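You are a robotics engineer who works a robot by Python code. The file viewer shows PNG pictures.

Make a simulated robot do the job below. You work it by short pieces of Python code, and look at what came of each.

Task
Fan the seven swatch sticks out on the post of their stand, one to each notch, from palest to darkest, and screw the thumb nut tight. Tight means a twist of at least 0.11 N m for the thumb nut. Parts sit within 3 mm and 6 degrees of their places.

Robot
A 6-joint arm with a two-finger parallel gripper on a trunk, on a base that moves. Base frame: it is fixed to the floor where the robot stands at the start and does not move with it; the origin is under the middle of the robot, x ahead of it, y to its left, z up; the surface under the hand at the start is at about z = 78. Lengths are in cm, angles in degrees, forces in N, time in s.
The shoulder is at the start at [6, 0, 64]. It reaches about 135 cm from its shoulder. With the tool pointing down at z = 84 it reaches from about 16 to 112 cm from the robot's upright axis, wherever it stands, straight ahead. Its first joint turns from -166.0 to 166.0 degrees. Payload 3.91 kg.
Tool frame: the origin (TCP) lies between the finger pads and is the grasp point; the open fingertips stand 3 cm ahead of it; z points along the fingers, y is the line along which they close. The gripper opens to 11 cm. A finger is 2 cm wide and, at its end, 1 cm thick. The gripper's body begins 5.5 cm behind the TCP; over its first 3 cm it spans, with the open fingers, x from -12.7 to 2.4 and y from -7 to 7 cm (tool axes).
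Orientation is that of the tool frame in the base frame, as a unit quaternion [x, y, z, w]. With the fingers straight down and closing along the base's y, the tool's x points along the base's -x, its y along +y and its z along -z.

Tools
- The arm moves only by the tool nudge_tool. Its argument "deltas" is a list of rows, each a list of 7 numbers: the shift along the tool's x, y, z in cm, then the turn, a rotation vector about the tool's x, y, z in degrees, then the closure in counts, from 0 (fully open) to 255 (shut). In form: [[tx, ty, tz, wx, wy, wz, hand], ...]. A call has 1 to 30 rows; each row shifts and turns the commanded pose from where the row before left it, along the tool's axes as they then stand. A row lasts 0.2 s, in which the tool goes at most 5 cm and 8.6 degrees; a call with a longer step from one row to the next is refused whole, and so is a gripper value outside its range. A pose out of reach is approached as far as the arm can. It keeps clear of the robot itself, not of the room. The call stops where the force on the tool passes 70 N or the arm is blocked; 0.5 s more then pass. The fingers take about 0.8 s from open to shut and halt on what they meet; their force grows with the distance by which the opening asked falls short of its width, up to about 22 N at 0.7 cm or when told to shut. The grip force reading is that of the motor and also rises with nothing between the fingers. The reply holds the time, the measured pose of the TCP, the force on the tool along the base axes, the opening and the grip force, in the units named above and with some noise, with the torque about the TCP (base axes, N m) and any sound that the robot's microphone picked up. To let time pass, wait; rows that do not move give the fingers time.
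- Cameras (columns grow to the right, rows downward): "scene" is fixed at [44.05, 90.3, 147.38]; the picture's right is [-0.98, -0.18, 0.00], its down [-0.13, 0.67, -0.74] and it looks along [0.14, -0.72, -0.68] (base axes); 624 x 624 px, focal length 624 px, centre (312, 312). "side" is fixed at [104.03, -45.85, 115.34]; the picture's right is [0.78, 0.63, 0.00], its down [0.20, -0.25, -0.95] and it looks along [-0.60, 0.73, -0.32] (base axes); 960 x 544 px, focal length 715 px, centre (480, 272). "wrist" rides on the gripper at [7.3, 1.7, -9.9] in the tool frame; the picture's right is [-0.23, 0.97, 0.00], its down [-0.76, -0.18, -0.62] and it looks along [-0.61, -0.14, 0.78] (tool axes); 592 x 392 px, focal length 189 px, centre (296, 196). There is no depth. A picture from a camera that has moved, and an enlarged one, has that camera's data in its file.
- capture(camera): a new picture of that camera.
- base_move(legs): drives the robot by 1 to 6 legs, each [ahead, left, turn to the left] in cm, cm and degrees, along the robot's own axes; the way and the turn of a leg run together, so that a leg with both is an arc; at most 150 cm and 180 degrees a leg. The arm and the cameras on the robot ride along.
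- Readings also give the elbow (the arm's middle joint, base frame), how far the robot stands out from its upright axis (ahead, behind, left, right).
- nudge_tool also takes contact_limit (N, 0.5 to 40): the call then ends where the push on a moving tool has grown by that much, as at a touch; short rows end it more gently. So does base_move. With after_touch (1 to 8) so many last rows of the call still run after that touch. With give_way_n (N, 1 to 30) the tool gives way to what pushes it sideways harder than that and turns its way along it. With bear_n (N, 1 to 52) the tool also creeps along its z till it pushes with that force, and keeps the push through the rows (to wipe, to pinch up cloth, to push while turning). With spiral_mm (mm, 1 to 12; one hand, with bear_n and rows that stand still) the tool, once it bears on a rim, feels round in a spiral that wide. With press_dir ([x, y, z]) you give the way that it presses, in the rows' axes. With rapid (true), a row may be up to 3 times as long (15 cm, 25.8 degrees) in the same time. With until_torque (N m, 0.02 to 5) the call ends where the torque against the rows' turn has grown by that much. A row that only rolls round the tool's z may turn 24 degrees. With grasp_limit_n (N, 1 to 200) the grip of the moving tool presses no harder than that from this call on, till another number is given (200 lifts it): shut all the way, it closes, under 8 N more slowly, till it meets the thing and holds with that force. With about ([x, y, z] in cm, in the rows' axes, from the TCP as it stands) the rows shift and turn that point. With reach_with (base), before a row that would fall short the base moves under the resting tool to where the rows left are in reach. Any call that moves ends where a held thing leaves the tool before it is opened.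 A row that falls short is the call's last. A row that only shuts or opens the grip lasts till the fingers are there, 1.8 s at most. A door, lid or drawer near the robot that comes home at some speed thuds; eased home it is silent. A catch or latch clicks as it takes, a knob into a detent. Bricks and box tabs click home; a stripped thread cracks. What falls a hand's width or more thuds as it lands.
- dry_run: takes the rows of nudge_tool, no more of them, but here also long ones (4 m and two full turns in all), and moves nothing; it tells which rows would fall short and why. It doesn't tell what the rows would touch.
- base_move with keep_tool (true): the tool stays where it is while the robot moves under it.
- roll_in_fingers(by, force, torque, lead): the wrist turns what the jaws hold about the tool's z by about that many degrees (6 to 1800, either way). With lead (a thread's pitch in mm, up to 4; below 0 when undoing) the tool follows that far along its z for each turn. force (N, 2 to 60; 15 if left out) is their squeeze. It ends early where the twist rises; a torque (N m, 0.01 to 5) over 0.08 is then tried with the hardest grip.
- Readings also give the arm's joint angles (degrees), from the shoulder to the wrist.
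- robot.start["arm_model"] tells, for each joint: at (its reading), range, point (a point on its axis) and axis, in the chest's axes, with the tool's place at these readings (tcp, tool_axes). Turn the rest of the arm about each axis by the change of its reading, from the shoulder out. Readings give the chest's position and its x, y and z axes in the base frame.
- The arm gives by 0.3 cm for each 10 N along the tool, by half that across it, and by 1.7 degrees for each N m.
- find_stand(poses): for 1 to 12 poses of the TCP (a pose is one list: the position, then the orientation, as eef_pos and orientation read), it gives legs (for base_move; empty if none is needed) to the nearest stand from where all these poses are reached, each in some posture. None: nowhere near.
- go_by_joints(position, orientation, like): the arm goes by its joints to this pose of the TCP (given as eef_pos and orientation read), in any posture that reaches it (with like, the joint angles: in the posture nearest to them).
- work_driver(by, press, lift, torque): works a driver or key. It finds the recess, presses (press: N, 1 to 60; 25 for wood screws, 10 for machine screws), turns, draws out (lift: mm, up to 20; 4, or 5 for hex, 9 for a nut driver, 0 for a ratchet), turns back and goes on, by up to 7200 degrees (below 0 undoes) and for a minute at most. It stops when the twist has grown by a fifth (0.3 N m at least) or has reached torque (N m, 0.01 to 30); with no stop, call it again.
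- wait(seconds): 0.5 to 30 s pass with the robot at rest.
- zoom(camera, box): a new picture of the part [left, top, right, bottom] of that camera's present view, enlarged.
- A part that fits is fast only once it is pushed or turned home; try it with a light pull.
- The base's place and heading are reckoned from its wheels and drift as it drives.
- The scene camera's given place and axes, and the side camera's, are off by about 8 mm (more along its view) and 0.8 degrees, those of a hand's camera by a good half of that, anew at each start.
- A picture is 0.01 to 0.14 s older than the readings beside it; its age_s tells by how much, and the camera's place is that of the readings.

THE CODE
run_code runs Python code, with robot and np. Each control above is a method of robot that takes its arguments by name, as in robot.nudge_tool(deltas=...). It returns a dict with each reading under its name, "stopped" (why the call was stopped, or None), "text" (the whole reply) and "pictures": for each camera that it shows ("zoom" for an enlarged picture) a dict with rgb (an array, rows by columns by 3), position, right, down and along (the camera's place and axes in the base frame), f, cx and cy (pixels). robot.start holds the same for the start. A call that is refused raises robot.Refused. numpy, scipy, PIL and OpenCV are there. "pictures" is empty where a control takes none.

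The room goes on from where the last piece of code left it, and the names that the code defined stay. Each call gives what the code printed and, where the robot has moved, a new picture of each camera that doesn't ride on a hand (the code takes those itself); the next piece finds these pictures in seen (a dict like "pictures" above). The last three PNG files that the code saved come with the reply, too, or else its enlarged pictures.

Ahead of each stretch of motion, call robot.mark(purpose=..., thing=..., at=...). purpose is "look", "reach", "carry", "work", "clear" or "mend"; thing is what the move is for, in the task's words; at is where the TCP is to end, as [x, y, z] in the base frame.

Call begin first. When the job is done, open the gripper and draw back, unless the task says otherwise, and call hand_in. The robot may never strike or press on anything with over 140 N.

Request:
begin()

```text
The code runs in /workdir/runs/start0.
t: 0.0
eef_pos: [58.52, 10.91, 109.94]
orientation: [0.0, 1.0, -0.001, -0.001]
force: [0.4, 0.7, 0.4]
torque: [0.0, 0.02, -0.02]
gripper_width: 11.0
grip_force: 0.0
joint angles: [-11.8, -5.7, 0.0, 93.0, 0.0, 92.6, 11.8]
elbow: [4.98, -0.18, 123.42]
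robot x, y, heading: [-0.32, 0.05, 0.2]
stands out: [71.2, 30.5, 30.5, 30.5]
chest position: [6.16, 0.08, 63.94]
chest axes: [[1.0, 0.0, -0.0025], [0.0, 1.0, -0.0003], [0.0025, 0.0003, 1.0]]
at 0 s; pictures: scene, side
```

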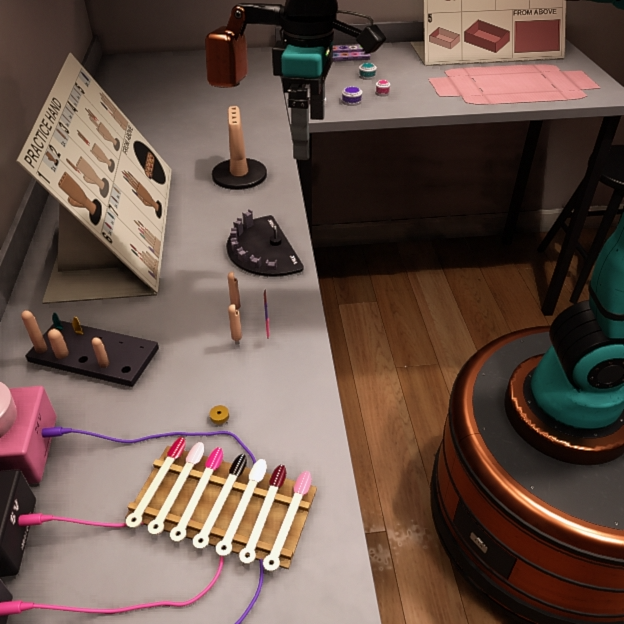

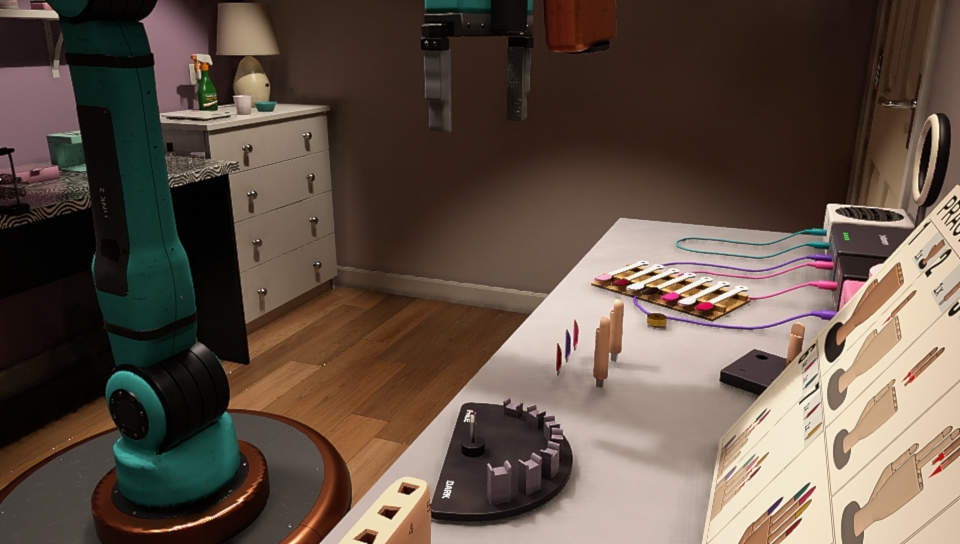

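```python
from PIL import Image
import json
print(robot.start.keys())
print(robot.start['arm_model'])
def save(p,name):
    Image.fromarray(p['rgb']).save(name)
def zoom(cam,box,name=None):
    r=robot.zoom(camera=cam,box=box)
    p=r['pictures']['zoom']
    if name: save(p,name)
    return p
z1=zoom('scene',[210,190,320,300],'z1.png')
z2=zoom('scene',[115,395,335,615],'z2.png')
z3=zoom('side',[420,380,590,530],'z3.png')
print({k:v for k,v in z1.items() if k!='rgb'}, z1['rgb'].shape)
print({k:v for k,v in z3.items() if k!='rgb'}, z3['rgb'].shape)
```

```text
dict_keys(['stopped', 'text', 't', 'eef_pos', 'orientation', 'force', 'torque', 'gripper_width', 'grip_force', 'joint angles', 'elbow', 'robot x, y, heading', 'stands out', 'chest position', 'chest axes', 'pictures', 'arm_model'])
{'at': [-11.8, -5.67, 0.0, 92.99, -0.02, 92.6, 11.79], 'range': [[-164.0, 164.0], [-84.0, 118.0], [0.0, 0.0], [2.0, 147.0], [-164.0, 164.0], [-115.0, 115.0], [-172.0, 172.0]], 'point': [[-0.12, -0.02, -14.93], [-0.16, -0.02, 0.07], [-1.92, -0.39, 17.76], [-1.53, -0.3, 59.51], [15.36, 3.23, 64.99], [51.74, 10.83, 66.82], [51.77, 10.83, 59.82]], 'axis': [[0.0025, 0.0003, -1.0], [-0.2044, 0.9789, -0.0002], [0.0, 0.0, 0.0], [-0.2044, 0.9789, -0.0002], [0.9777, 0.2042, 0.0492], [-0.2044, 0.9789, -0.0006], [0.0039, 0.0002, -1.0]], 'slides': [False, False, False, False, False, False, False], 'tcp': [51.82, 10.84, 46.32], 'tool_axes': [[-1.0, -0.0001, -0.0039], [-0.0001, 1.0, 0.0002], [0.0039, 0.0002, -1.0]]}
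{'position': array([ 44.05,  90.3 , 147.38]), 'right': array([-0.9827, -0.185 ,  0.    ]), 'down': array([-0.1252,  0.6651, -0.7361]), 'along': array([ 0.1362, -0.7234, -0.6768]), 'f': 3539.3, 'cx': 578.6, 'cy': 692.1, 'age_s': 0.046} (624, 624, 3)
{'position': array([104.03, -45.85, 115.34]), 'right': array([0.776 , 0.6308, 0.    ]), 'down': array([ 0.2024, -0.249 , -0.9471]), 'along': array([-0.5974,  0.7349, -0.3209]), 'f': 2593.0, 'cx': 389.3, 'cy': -391.7, 'age_s': 0.043} (544, 960, 3)
at 0 s; pictures: z1.png, z2.png, z3.png
```

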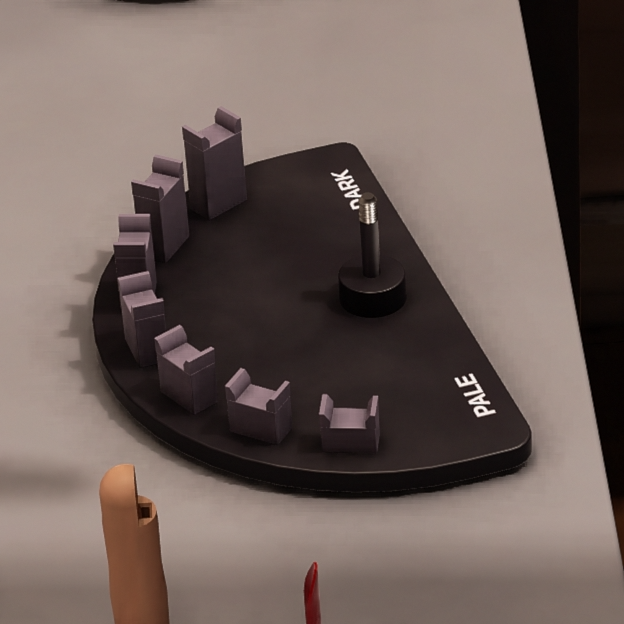

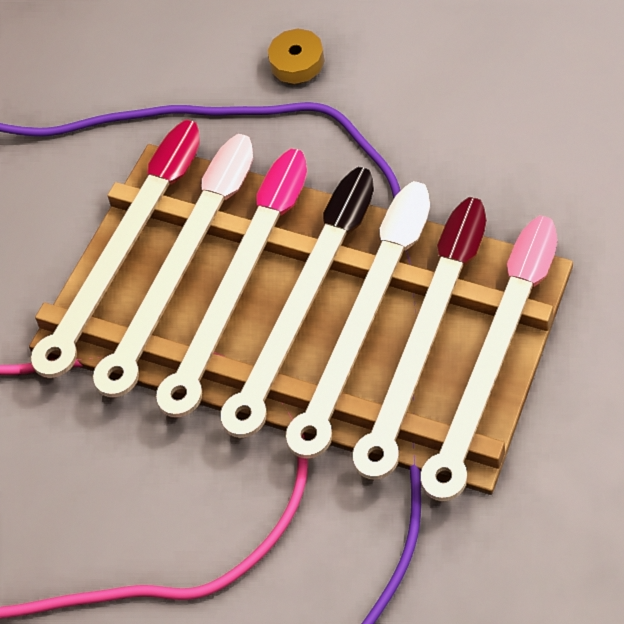

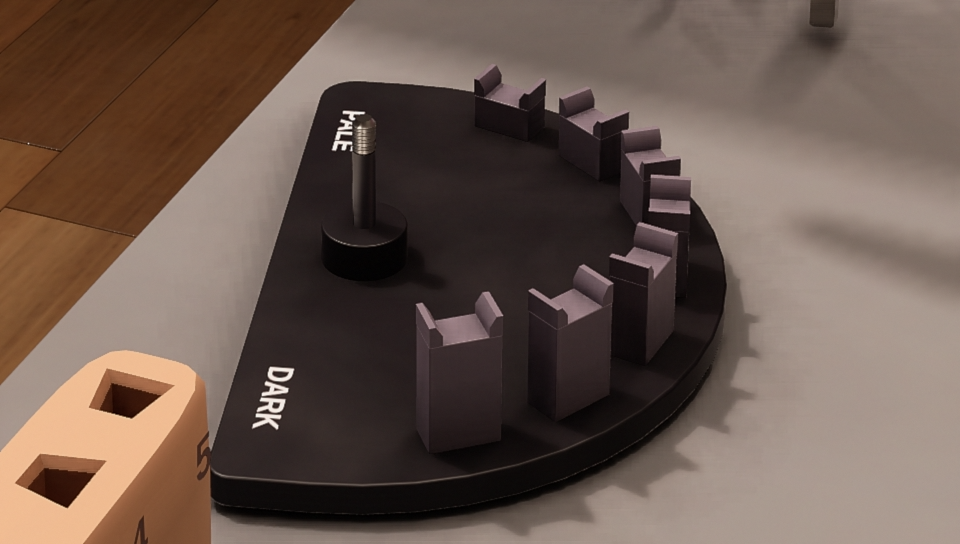

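```python
w0=robot.capture(camera='wrist')
pw=w0['pictures']['wrist']; print({k:v for k,v in pw.items() if k!='rgb'})
Image.fromarray(pw['rgb']).resize((1184,784),Image.LANCZOS).save('w0.png')
z4=zoom('side',[580,240,760,342],'z4.png')
z5=zoom('side',[520,280,720,400],'z5.png')
print(w0['text'])
```

```text
{'position': array([ 51.08,  12.69, 119.89]), 'right': array([ 2.262e-01,  9.741e-01, -4.000e-04]), 'down': array([ 0.7613, -0.1767,  0.624 ]), 'along': array([ 0.6077, -0.1415, -0.7815]), 'f': 189.2, 'cx': 296.0, 'cy': 196.0, 'age_s': 0.024}
taken
at 0 s; pictures: w0.png, z4.png, z5.png
```

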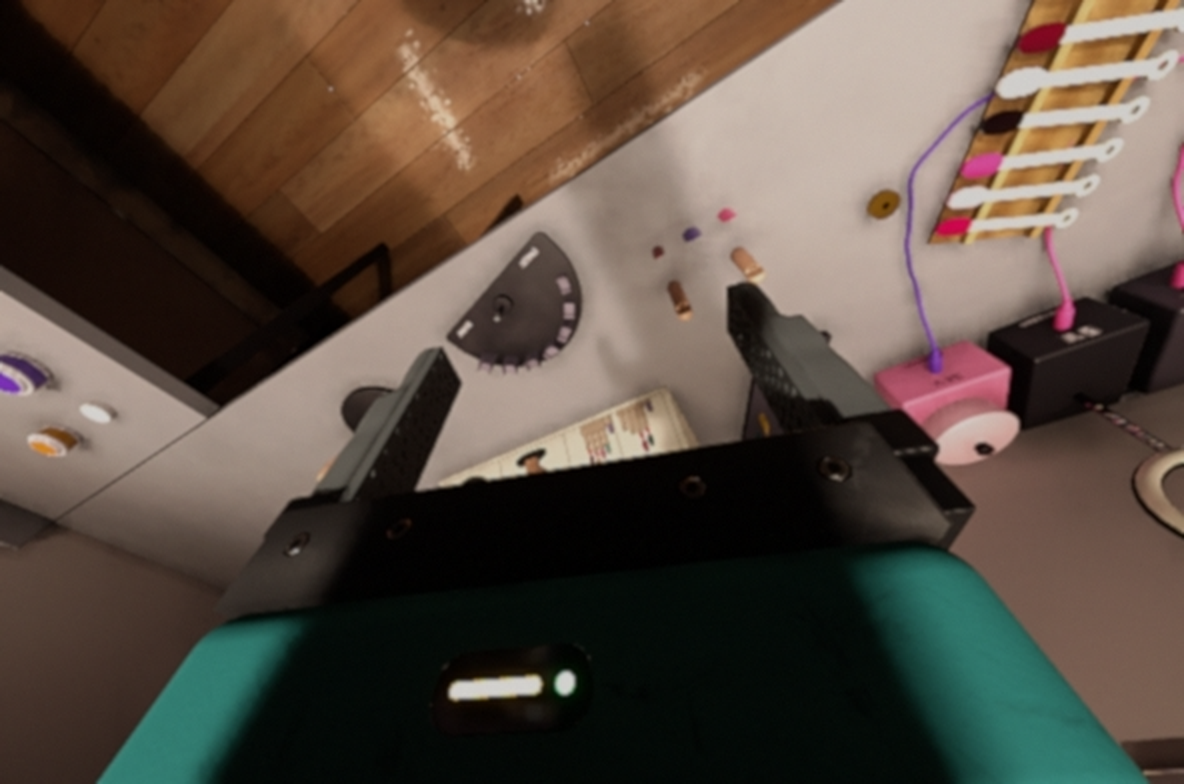

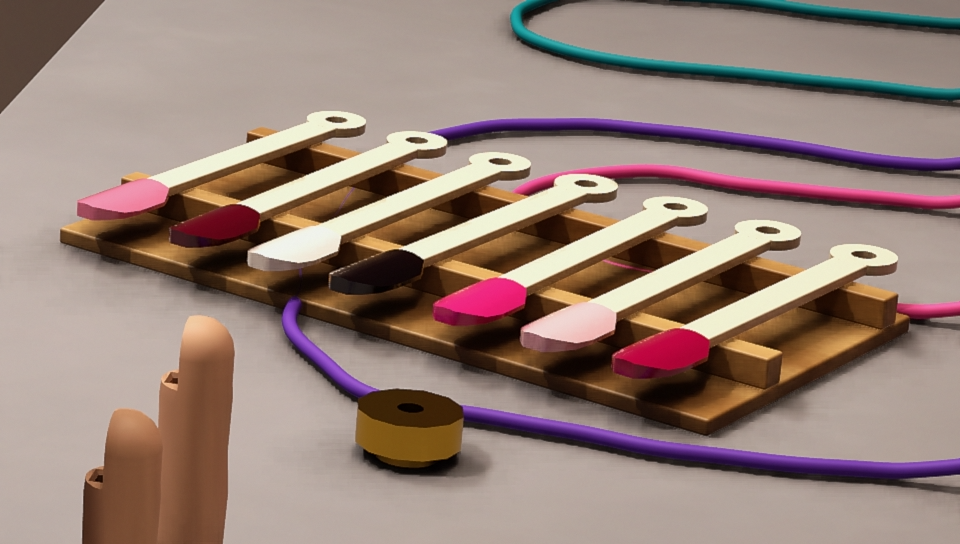

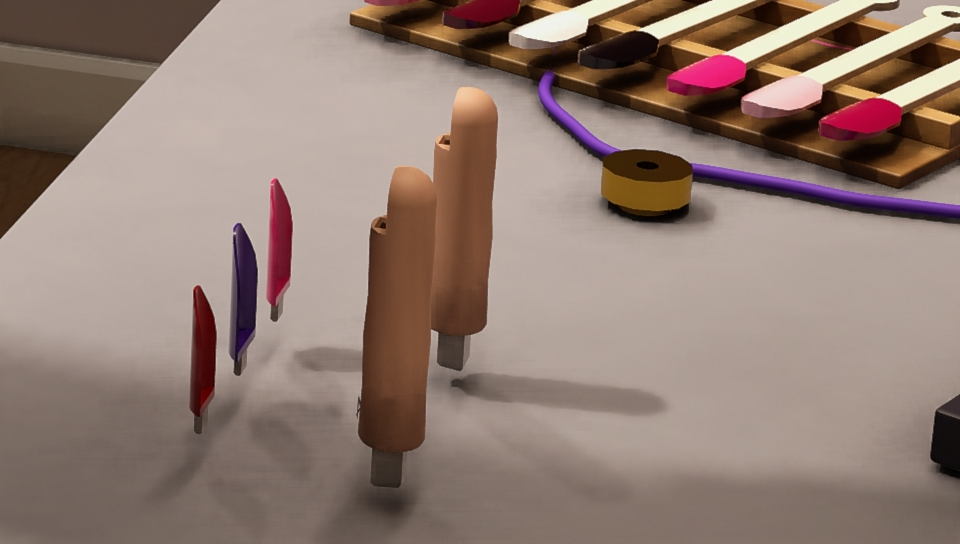

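```python
import cv2
from scipy.spatial.transform import Rotation as Rot
from scipy.optimize import least_squares
P0=robot.start['pictures']
for c in P0: print(c,{k:v for k,v in P0[c].items() if k!='rgb'})
def ray(p,u,v):
    d=p['along']+p['right']*(u-p['cx'])/p['f']+p['down']*(v-p['cy'])/p['f']
    return np.array(p['position'],float), d/np.linalg.norm(d)
def onz(p,u,v,z):
    o,d=ray(p,u,v); return o+d*(z-o[2])/d[2]
def proj(p,X):
    X=np.asarray(X,float)-p['position']; z=X@p['along']
    return np.stack([p['cx']+p['f']*(X@p['right'])/z,p['cy']+p['f']*(X@p['down'])/z],-1)
def tri(*obs):
    A=np.zeros((3,3));b=np.zeros(3);rs=[]
    for p,u,v in obs:
        o,d=ray(p,u,v);M=np.eye(3)-np.outer(d,d);A+=M;b+=M@o;rs.append((o,M))
    X=np.linalg.solve(A,b)
    return X,[np.linalg.norm(M@(X-o)) for o,M in rs]
np.set_printoptions(precision=2,suppress=True,linewidth=160)
print('post top',tri((z1,368,196),(z3,364,118)))
print('nut',tri((z2,295,49),(z4,410,408)))
hs=[(53,354),(116,373),(179,392),(243,413),(308,433),(375,454),(443,475)]
hd=[(863,255),(768,230),(675,206),(586,183),(499,161),(416,140),(336,120)]
for a,b in zip(hs,hd): print(tri((z2,*a),(z4,*b)))
za=zoom('scene',[120,430,224,534],'za.png')
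zb=zoom('scene',[215,460,325,580],'zb.png')
zc=zoom('scene',[250,60,354,164],'zc.png')
```

```text
scene {'position': array([ 44.05,  90.3 , 147.38]), 'right': array([-0.9827, -0.185 ,  0.    ]), 'down': array([-0.1252,  0.6651, -0.7361]), 'along': array([ 0.1362, -0.7234, -0.6768]), 'f': 623.9, 'cx': 312.0, 'cy': 312.0, 'age_s': 0.046}
wrist {'position': array([ 51.08,  12.69, 119.89]), 'right': array([ 2.262e-01,  9.741e-01, -4.000e-04]), 'down': array([ 0.7613, -0.1767,  0.624 ]), 'along': array([ 0.6077, -0.1415, -0.7815]), 'f': 189.2, 'cx': 296.0, 'cy': 196.0, 'age_s': 0.024}
side {'position': array([104.03, -45.85, 115.34]), 'right': array([0.776 , 0.6308, 0.    ]), 'down': array([ 0.2024, -0.249 , -0.9471]), 'along': array([-0.5974,  0.7349, -0.3209]), 'f': 715.0, 'cx': 480.0, 'cy': 272.0, 'age_s': 0.043}
post top (array([67.78, -1.54, 82.3 ]), [np.float64(0.4867965561006614), np.float64(0.4867965561006616)])
nut (array([66.38, 39.13, 78.55]), [np.float64(0.4412308725681742), np.float64(0.44123087256817056)])
(array([71.47, 56.84, 78.93]), [np.float64(0.44906358592582774), np.float64(0.44906358592582035)])
(array([68.6 , 57.16, 78.92]), [np.float64(0.41756341676584763), np.float64(0.4175634167658641)])
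(array([65.74, 57.46, 78.92]), [np.float64(0.42540409573052573), np.float64(0.4254040957305374)])
(array([62.88, 57.82, 78.89]), [np.float64(0.4264606205217585), np.float64(0.42646062052174916)])
(array([60.01, 58.13, 78.88]), [np.float64(0.442408811923061), np.float64(0.4424088119230551)])
(array([57.14, 58.46, 78.84]), [np.float64(0.4266871784617883), np.float64(0.4266871784617878)])
(array([54.28, 58.78, 78.8 ]), [np.float64(0.4084559553774325), np.float64(0.4084559553774288)])
at 0 s; pictures: za.png, zb.png, zc.png
```

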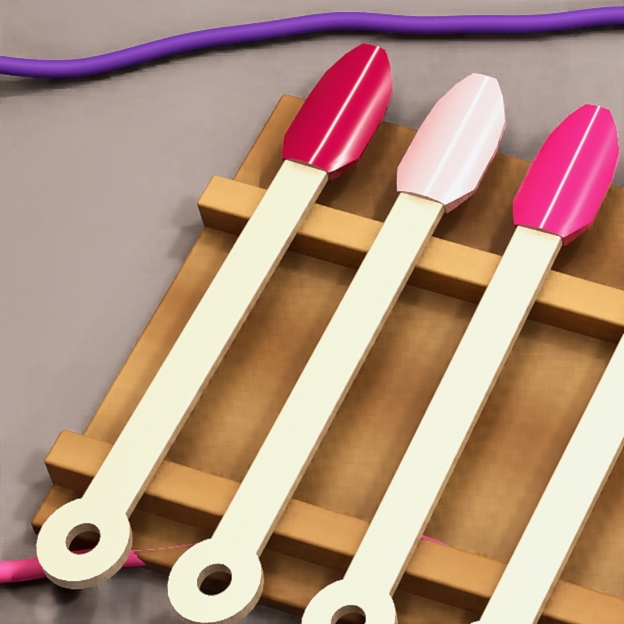

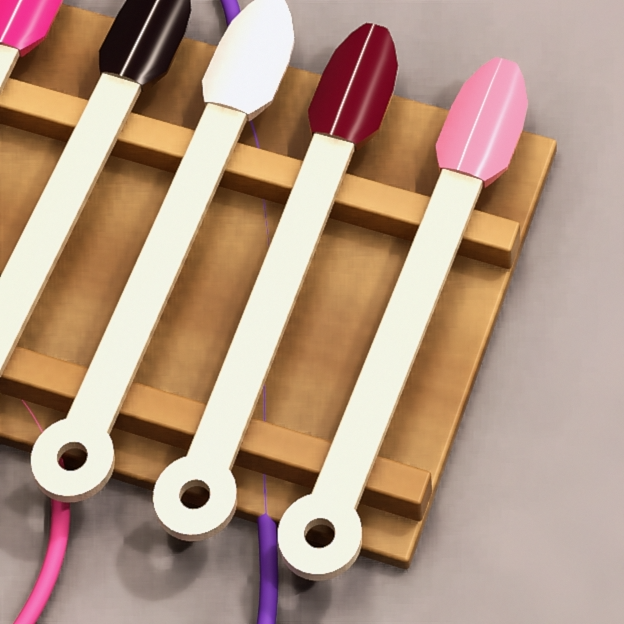

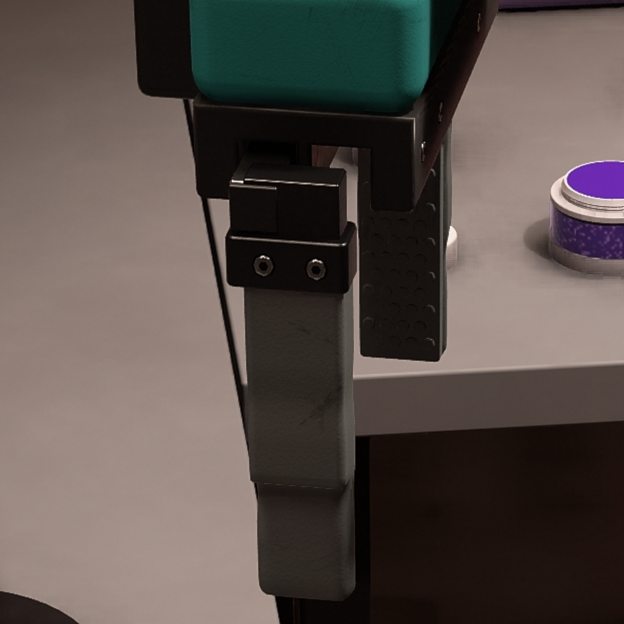

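```python
zd=zoom('side',[395,30,575,140],'zd.png')
ze=zoom('side',[400,0,640,136],'ze.png')
zf=zoom('scene',[190,0,400,210],'zf.png')
def pose(r):
    return np.array(r['eef_pos'],float),Rot.from_quat(r['orientation']).as_matrix()
p,R=pose(robot.start)
for sy in (-1,1):
  for sx in (-1,1):
    for yy in (5.5,6.5):
        X=p+R@np.array([sx,sy*yy,3]); print(X,proj(zc,X),proj(zd,X))
```

```text
[ 59.51   5.4  106.95] [392.98 332.35] [338.41 466.67]
[ 59.51   4.4  106.95] [400.37 314.41] [303.43 471.75]
[ 57.51   5.4  106.95] [474.24 338.99] [259.93 458.26]
[ 57.51   4.4  106.96] [481.02 320.95] [224.71 463.16]
[ 59.51  16.4  106.93] [303.14 550.33] [677.95 417.32]
[ 59.51  17.4  106.93] [294.11 572.23] [705.22 413.35]
[ 57.51  16.4  106.93] [391.91 558.33] [602.48 410.57]
[ 57.51  17.4  106.93] [383.64 580.38] [630.05 406.73]
at 0 s; pictures: zd.png, ze.png, zf.png
```

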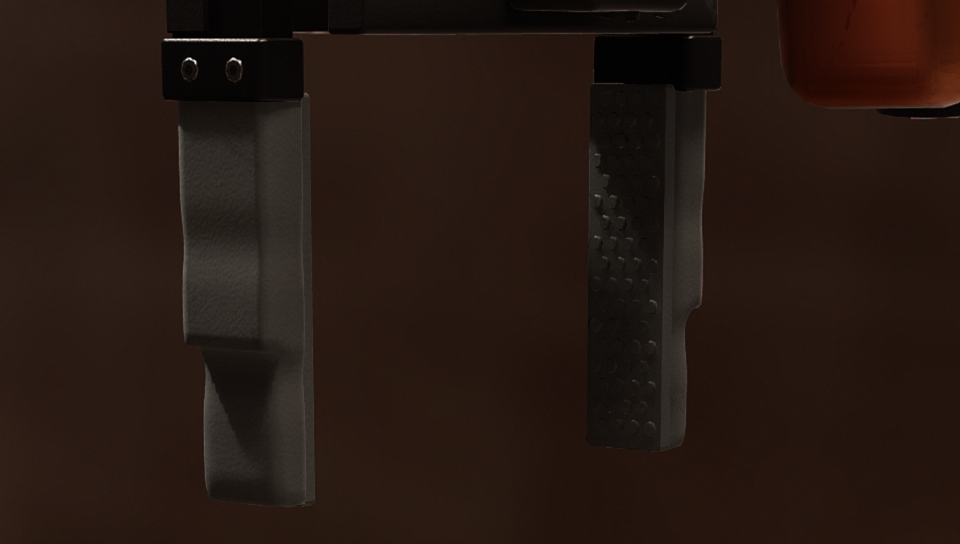

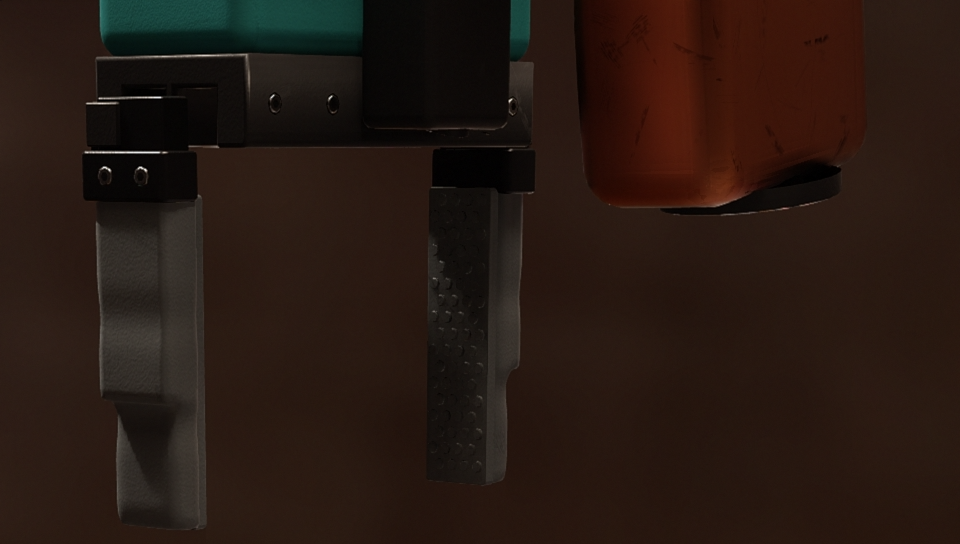

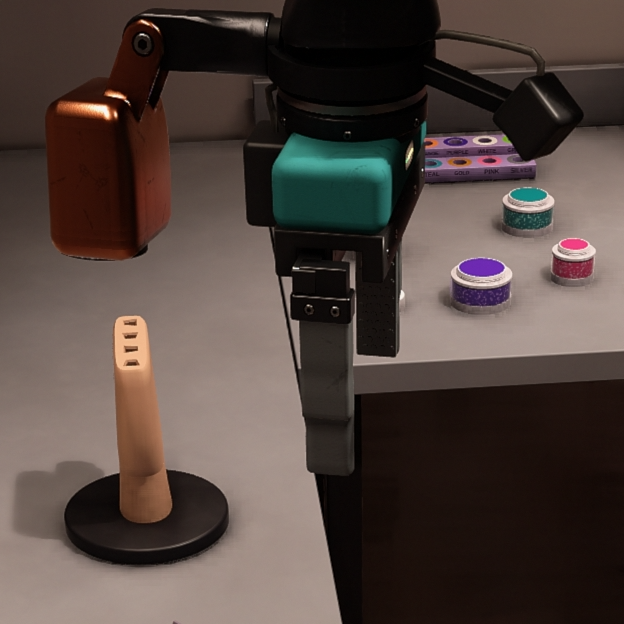

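```python
wa=zoom('wrist',[200,108,320,192],'wa.png')
wb=zoom('wrist',[410,5,592,130],'wb.png')
wc=zoom('wrist',[305,95,405,165],'wc.png')
print(wa['rgb'].shape)
```

```text
(392, 592, 3)
at 0 s; pictures: wa.png, wb.png, wc.png
```

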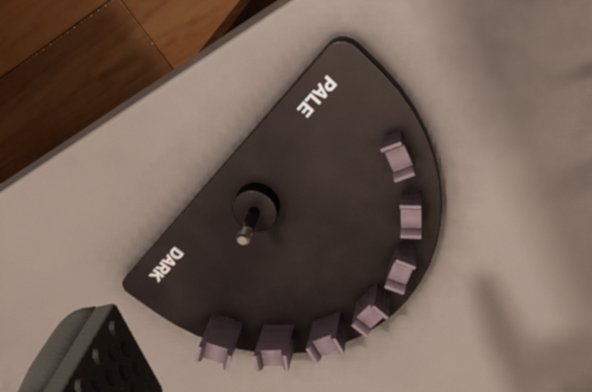

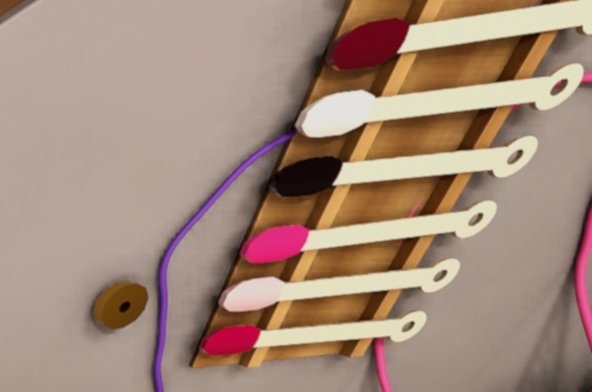

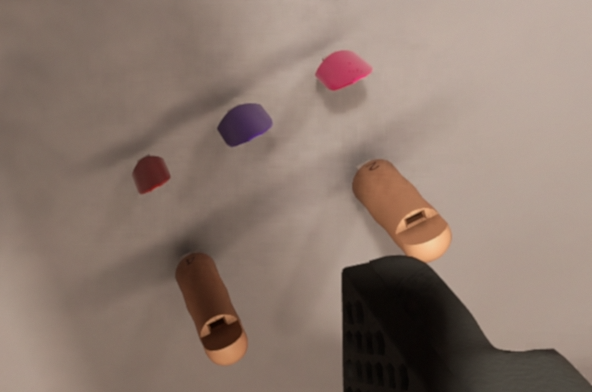

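```python
def up(p,name,s=2,gamma=1.0,pts=None,box=None):
    a=p['rgb'].astype(float)/255
    a=(a**gamma*255).astype(np.uint8)
    x0,y0=0,0
    if box: x0,y0,x1,y1=box; a=a[y0:y1,x0:x1]
    a=cv2.resize(a,None,fx=s,fy=s,interpolation=cv2.INTER_CUBIC)
    if pts is not None:
        for u,v in np.atleast_2d(pts):
            cv2.circle(a,(int(round(((u-x0)*s-0.5)*16)),int(round(((v-y0)*s-0.5)*16))),20,(0,255,0),-1,cv2.LINE_AA,4)
    Image.fromarray(a).save(name)
wl=zoom('wrist',[170,160,270,226]); up(wl,'wl.png',2,0.6)
wr=zoom('wrist',[340,130,440,196]); up(wr,'wr.png',2,0.6)
for sy in (-1,1):
  for sx in (-1,1):
        X=p+R@np.array([sx,sy*5.5,3]); print(sx,sy,2*proj(wl if sy<0 else wr,X))
```

```text
-1 -1 [778.02 377.08]
1 -1 [652.91 146.76]
-1 1 [320.04 429.34]
1 1 [320.89 145.46]
at 0 s; pictures: wl.png, wr.png
```

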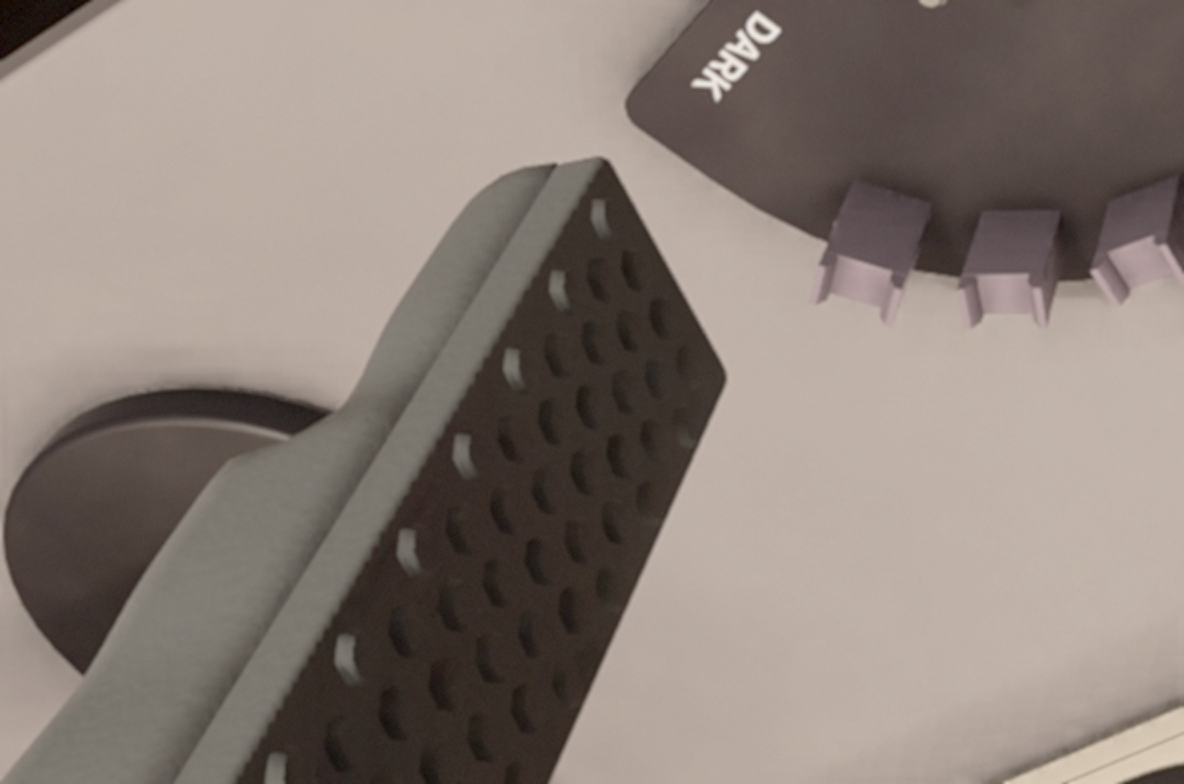

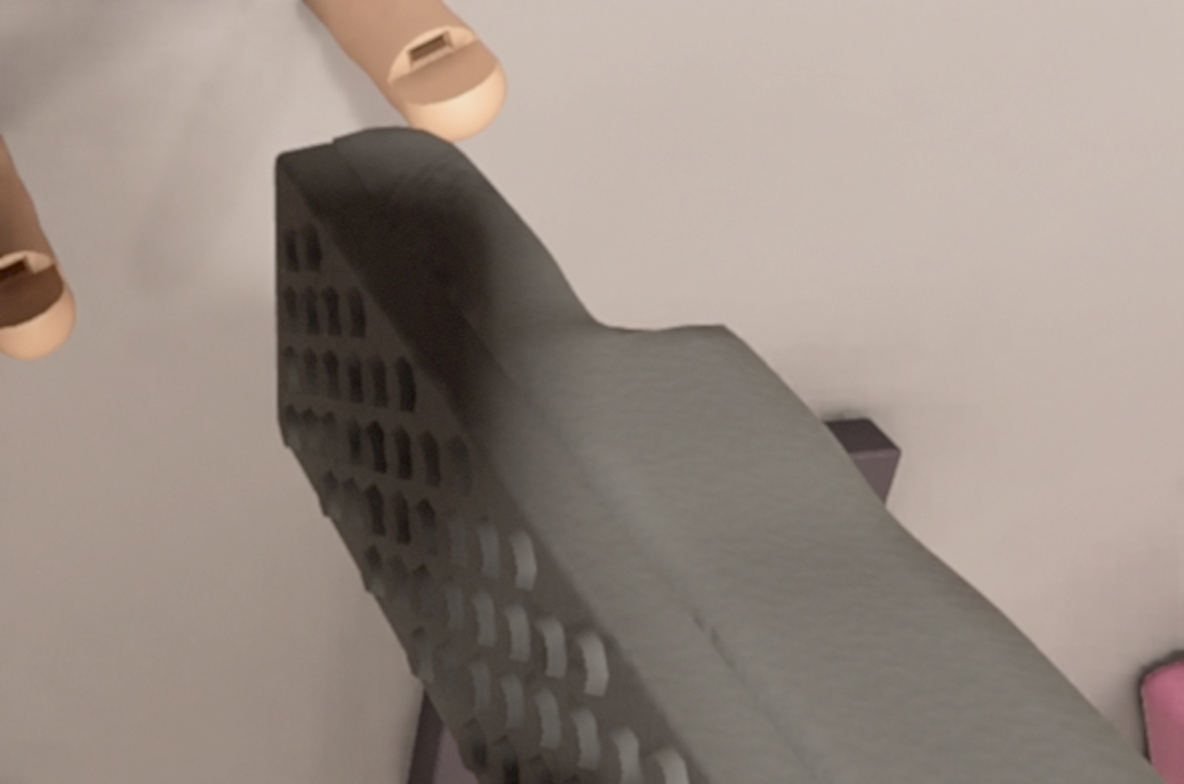

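```python
CAL={'scene':np.zeros(6),'side':np.zeros(6),'wrist':np.zeros(6)}
def camname(p):
    if np.allclose(p['position'],P0['scene']['position']): return 'scene'
    if np.allclose(p['position'],P0['side']['position']): return 'side'
    return 'wrist'
def cor(p,cal=None):
    c=(cal or CAL)[camname(p)]
    M=np.stack([p['right'],p['down'],p['along']],1)
    U,_,Vt=np.linalg.svd(M);M=U@Vt
    M2=M@Rot.from_rotvec(np.radians(c[3:])).as_matrix()
    q=dict(p);q['position']=p['position']+M@c[:3];q['right'],q['down'],q['along']=M2.T
    return q
OBS=[]   # (pic,name,u,v,sig)
KN=[]    # (pic,Xworld,u,v,sig_cm)
def ob(name,*l,s=1.5):
    for p_,u,v in l: OBS.append((p_,name,u,v,s))
ob('post',(z1,368.5,197),(z3,364.5,118),(wa,243,239))
ob('nut',(z2,295,49.5),(z4,410,408),(wb,125,306.5))
hw=[(408,326),(440,276),(476,219),(515,157),(559,87)]
for i in range(7):
    ob('h%d'%i,(z2,*hs[i]),(z4,*hd[i]))
    if i<5: ob('h%d'%i,(wb,*hw[i]))
ob('trayc1',(za,282,95),(z4,707,423),(wb,191,365),s=2.5)
ob('trayc2',(zb,557,139),(z4,61,228),s=2.5)
ob('hub',(z1,371.5,272),(z3,364.5,224),(wa,254,210),s=2)
p0,R0=pose(robot.start)
def T0(x,y,z): return p0+R0@np.array([x,y,z])
KN+= [(zd,T0(1,5.5,3),587,445,.05),(zd,T0(-1,5.5,3),661,451,.05),(zd,T0(-1,-5.5,3),315,503,.05),
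      (zc,T0(-1,-5.5,3),361,356,.05),(zc,T0(1,-5.5,3),440,362,.05),(zc,T0(0,6.5,3),305,599,.15),
      (wl,T0(1,-5.5,3),302.5,77.5,.03),(wl,T0(-1,-5.5,3),364,188.5,.03),(wr,T0(1,5.5,3),138.5,77.5,.03),(wr,T0(-1,5.5,3),139.5,215,.03)]
EXTRA=[lambda X:[(X['h%d'%i][2]-X['h0'][2])/0.02 for i in range(1,7)], lambda X:list((X['post']-X['hub'])[:2]/0.02)]
def BA(verbose=True):
    global CAL,PT
    names=sorted(set(o[1] for o in OBS))
    X0=[tri(*[(cor(o[0]),o[2],o[3]) for o in OBS if o[1]==n])[0] for n in names]
    cams=['scene','side','wrist']
    x0=np.concatenate([CAL[c] for c in cams]+X0)
    def un(x): return {c:x[6*i:6*i+6] for i,c in enumerate(cams)},{n:x[18+3*i:21+3*i] for i,n in enumerate(names)}
    def f(x):
        cal,X=un(x);r=[];cache={}
        def C(p):
            if id(p) not in cache: cache[id(p)]=cor(p,cal)
            return cache[id(p)]
        for p_,n,u,v,s in OBS: r+=list((proj(C(p_),X[n])-[u,v])/s)
        for p_,W,u,v,s in KN:
            q=C(p_); r+=list((proj(q,W)-[u,v])*((W-q['position'])@q['along'])/q['f']/s)
        for e in EXTRA: r+=e(X)
        for c in cams:
            k=0.55 if c=='wrist' else 1
            r+=list(cal[c]/(k*np.array([.5,.5,.9,.5,.5,.5])))
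        return np.array(r)
    s=least_squares(f,x0)
    CAL,PT=un(s.x)
    sd=np.sqrt(np.diag(np.linalg.inv(s.jac.T@s.jac)));_,SD=un(sd)
    if verbose:
        print('cost',s.cost,len(s.fun));print(CAL)
        for n in names: print(n,PT[n],SD[n])
        for i,o in enumerate(OBS+KN):
            if np.abs(s.fun[2*i:2*i+2]).max()>2: print('res',i,camname(o[0]),o[1],s.fun[2*i:2*i+2])
BA()
```

```text
cost 10.583436409262015 112
{'scene': array([ 0.64, -0.18,  0.41,  0.3 ,  0.  ,  0.3 ]), 'side': array([ 0.3 , -0.47,  0.6 ,  0.29,  0.05,  0.1 ]), 'wrist': array([ 0.27,  0.02,  0.08,  0.25,  0.12, -0.03])}
h0 [71.2  56.46 79.94] [0.14 0.28 0.21]
h1 [68.36 56.8  79.94] [0.14 0.28 0.21]
h2 [65.51 57.16 79.95] [0.13 0.28 0.21]
h3 [62.67 57.53 79.94] [0.13 0.28 0.21]
h4 [59.82 57.87 79.94] [0.13 0.28 0.21]
h5 [56.97 58.24 79.94] [0.14 0.27 0.21]
h6 [54.14 58.59 79.94] [0.14 0.27 0.21]
hub [67.36 -1.19 80.25] [0.1  0.12 0.19]
nut [66.09 39.04 79.56] [0.11 0.19 0.19]
post [67.36 -1.19 83.22] [0.1  0.12 0.17]
trayc1 [71.52 44.97 78.65] [0.13 0.23 0.21]
trayc2 [50.95 47.53 78.73] [0.14 0.22 0.22]
at 0 s; pictures: none, as the robot has not moved
```

```python
def T(*o): 
    X,e=tri(*[(cor(p),u,v) for p,u,v in o]); return X,round(float(max(e)),2)
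n1=[(350,418),(259,398),(186,357),(141,302),(134,238),(158,182),(212,136)]
n3=[(509,95),(594,118),(650,157),(670,203),(644,256),(571,305),(459,328)]
for a,b in zip(n1,n3):
    X,e=T((z1,*a),(z3,*b));d=X-PT['post'];print(X,e,np.hypot(*d[:2]).round(2),np.degrees(np.arctan2(d[1],d[0])).round(1))
print('necks')
nk=[(za,305,165),(za,421,199),(za,539,232),(zb,122,79),(zb,226,107),(zb,333,139),(zb,462,174)]
for i,(p_,u,v) in enumerate(nk):
    X=onz(cor(p_),u,v,79.94);d=X-PT['h%d'%i];print(i,X,np.hypot(*d[:2]).round(2),np.degrees(np.arctan2(d[1],d[0])).round(1))
print('tip',onz(cor(za),374,44,79.94)-PT['h0'])
print('width',np.linalg.norm(onz(cor(za),284,160,79.94)-onz(cor(za),327,171,79.94)))
print('ring',np.linalg.norm(onz(cor(zb),279,533,79.94)-onz(cor(zb),361,533,79.94)),'hole',np.linalg.norm(onz(cor(zb),304,533,79.94)-onz(cor(zb),335,533,79.94)))
print('rails',T((za,215,177),(z4,767,359)),T((za,62,432),(z4,884,299)))
print('finger tops',T((z1,122,466),(z5,412,168),(wc,227,350)),T((P0['scene'],235,305),(z5,474,88),(wc,428,247)))
print('red nail',T((z1,315,563),(z5,198,286),(wc,153,190)))
print('practice hand',T((zf,131,371),(z3,140,355)))
S=cor(P0['scene'])
print('card base',onz(S,158,293,78),onz(S,44,302,78),onz(S,171,172,78))
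print('plate',T((z1,348,143),(z3,213,470)))
zg=zoom('side',[440,395,600,486],'zg.png')
zh=zoom('side',[600,280,760,371],'zh.png')
```

```text
[66.3   6.34 80.25] 0.01 7.6 98.0
[69.18  6.28 80.58] 0.01 7.68 76.3
[71.79  5.06 80.91] 0.02 7.66 54.6
[73.77  2.99 81.28] 0.04 7.65 33.0
[74.82  0.14 81.62] 0.01 7.58 10.1
[74.82 -2.82 81.79] 0.0 7.64 -12.4
[73.64 -5.43 82.04] 0.04 7.58 -34.0
necks
0 [69.91 47.43 79.94] 9.12 -98.1
1 [67.2  47.8  79.94] 9.08 -97.3
2 [64.51 48.14 79.94] 9.08 -96.3
3 [61.33 48.52 79.94] 9.11 -98.5
4 [58.68 48.82 79.94] 9.13 -97.1
5 [55.98 49.21 79.94] 9.09 -96.2
6 [52.81 49.57 79.94] 9.11 -98.4
tip [ -1.69 -12.28  -0.  ]
width 1.0021276280462852
ring 1.7543841823125015 hole 0.6632436258622081
rails (array([71.83, 47.86, 79.61]), 0.0) (array([72.64, 54.17, 79.63]), 0.01)
finger tops (array([69.59, 17.96, 86.98]), 0.15) (array([67.45, 24.69, 86.5 ]), 0.23)
red nail (array([64.84, 16.5 , 83.14]), 0.06)
practice hand (array([ 79.52, -20.96,  92.09]), 0.21)
card base [84.34 14.91 78.  ] [102.41  20.53  78.  ] [ 96.27 -24.38  78.  ]
plate (array([70.2 , -9.89, 79.26]), 0.03)
at 0 s; pictures: zg.png, zh.png
```

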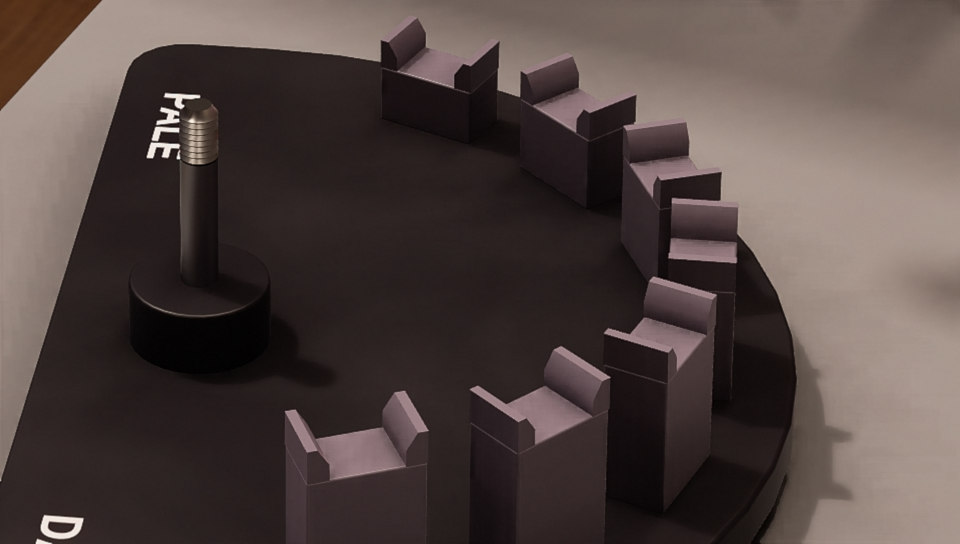

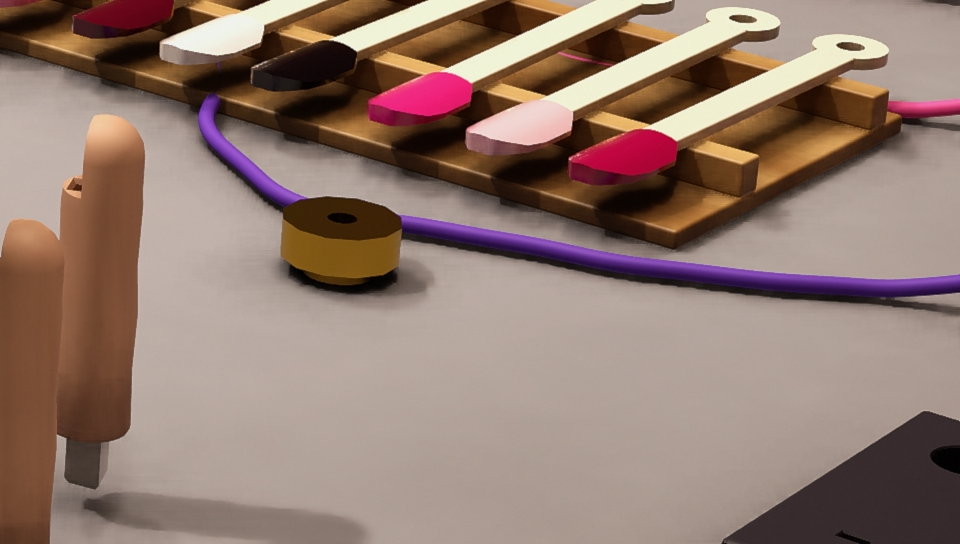

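```python
def Rpsi(psi): return Rot.from_euler('z',psi,degrees=True).as_matrix()@np.diag([-1.,1,-1])
def psiof(R): return np.degrees(np.arctan2(-R[1,0],-R[0,0]))
def cnt(w): return float(np.clip(255*(1-w/11),0,255))
def u2(a): return np.array([np.cos(np.radians(a)),np.sin(np.radians(a)),0])
def ss(s,a,b):
    t=np.clip((s-a)/(b-a),0,1);return t*t*(3-2*t)
LAST=robot.start
def torows(p,R,poses,hands):
    rows=[]
    for (q,Q),h in zip(poses,hands):
        rows.append([float(x) for x in list(R.T@(q-p))+list(np.degrees(Rot.from_matrix(R.T@Q).as_rotvec()))]+[int(round(h))]);p,R=q,Q
    return rows
def timepath(P,A,vmax=4.5,wmax=8.3,ramp=2.5):
    dm=np.maximum(np.linalg.norm(np.diff(P,axis=0),axis=1)/vmax,np.abs(np.diff(A))/wmax)+1e-9
    m=np.r_[0,np.cumsum(dm)];n=int(np.ceil(max(m[-1]+ramp,2*np.sqrt(m[-1]*ramp))))
    t=np.linspace(0,n,n*50+1);v=np.minimum(1,np.minimum(t,n-t)/ramp);c=np.r_[0,np.cumsum((v[1:]+v[:-1])/2)];c=c/c[-1]*m[-1]
    mm=c[50::50]
    return np.stack([np.interp(mm,m,P[:,i]) for i in range(3)],1),np.interp(mm,m,A)
def bez(C,n=400):
    from scipy.special import comb
    C=np.array(C,float);k=len(C)-1;s=np.linspace(0,1,n)[:,None]
    return sum(comb(k,i)*s**i*(1-s)**(k-i)*C[i] for i in range(k+1)),s[:,0]
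def show(r):
    p,R=pose(r);print('t',r['t'],'pos',p,'psi %.2f'%psiof(R),'tilt',np.degrees(R[:2,2]),'F',r['force'],'T',r['torque'],'w',r['gripper_width'],'g',r['grip_force'],'stop',r['stopped'])
def run(rows,**k):
    global LAST
    LAST=robot.nudge_tool(deltas=rows,**k);show(LAST);return LAST
SDIR=[-98.1,-97.3,-96.3,-98.5,-97.1,-96.2,-98.4]
RG=4.2
g=PT['h4']+RG*u2(SDIR[4]);g[2]=84.8
P,s=bez([p0,p0*[1,0,1]+[0,35,-3],g+[0,0,14],g])
A=0+SDIR[4]*ss(s,-0.0,0.9)
PP,AA=timepath(P,A)
n=len(PP);H=cnt(1.9)*ss(np.arange(1,n+1)/n,0.1,0.8)
rows=torows(p0,R0,[(q,Rpsi(a)) for q,a in zip(PP,AA)],H)
print(n,g);d=robot.dry_run(deltas=rows);print(d['text'])
```

```text
18 [59.3 53.7 84.8]
every row is in reach
at 0 s; pictures: scene, side
```

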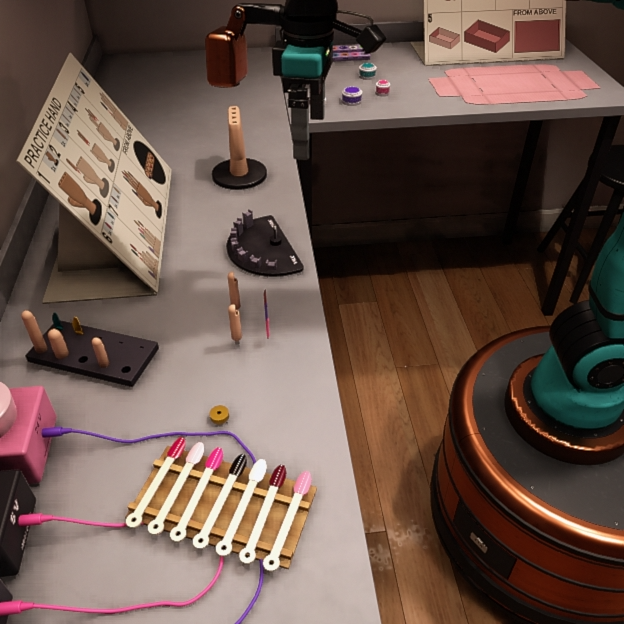

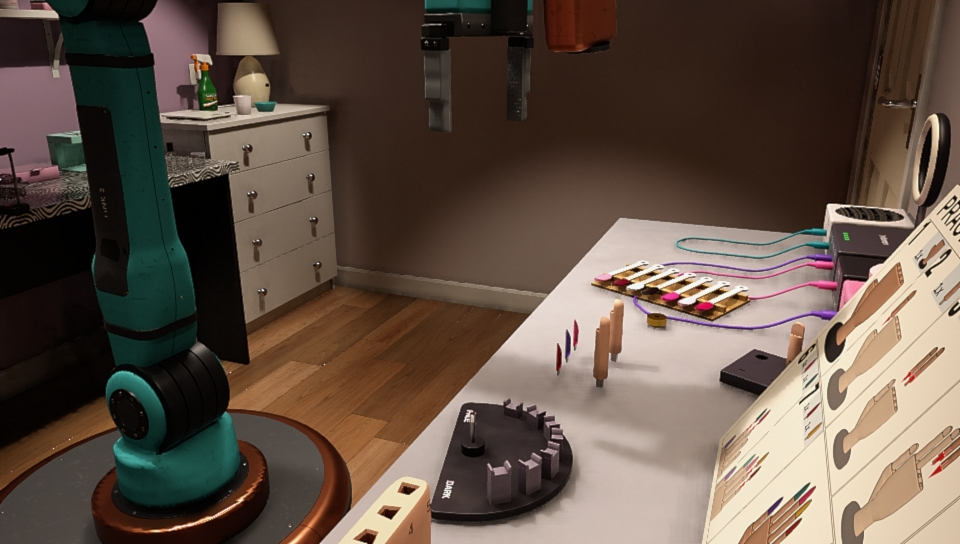

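```python
robot.mark(purpose='reach',thing='white swatch stick',at=[59.3,53.7,82.55])
r1=run(rows);print(r1['text'])
c1=robot.capture(camera='wrist')['pictures']['wrist'];up(c1,'a.png',2)
s1=zoom('side',[590,220,750,311]);up(s1,'b.png',1,0.7)
e1=zoom('scene',[185,460,289,564]);up(e1,'c.png',1,0.7)
```

```text
t 4.8 pos [59.31 53.91 84.84] psi -97.22 tilt [-0.09 -0.08] F [0.2, -0.3, -0.3] T [0.0, 0.03, 0.0] w 1.92 g 0.0 stop None
t: 4.8
eef_pos: [59.31, 53.91, 84.84]
orientation: [0.75, 0.661, -0.001, 0.0]
force: [0.2, -0.3, -0.3]
torque: [0.0, 0.03, 0.0]
gripper_width: 1.92
grip_force: 0.0
joint angles: [-45.4, 17.3, 0.0, 91.7, 0.0, 70.9, 142.6]
elbow: [21.34, 15.65, 118.97]
joints allow a turn about the tool's z of: [30.0, -310.0]
robot x, y, heading: [-0.32, 0.05, 0.2]
stands out: [66.0, 30.5, 63.7, 30.5]
chest position: [6.12, 0.08, 63.94]
chest axes: [[1.0, 0.0, -0.0034], [0.0, 1.0, -0.0024], [0.0034, 0.0024, 1.0]]
at 5 s; pictures: scene, side, a.png, b.png, c.png
```

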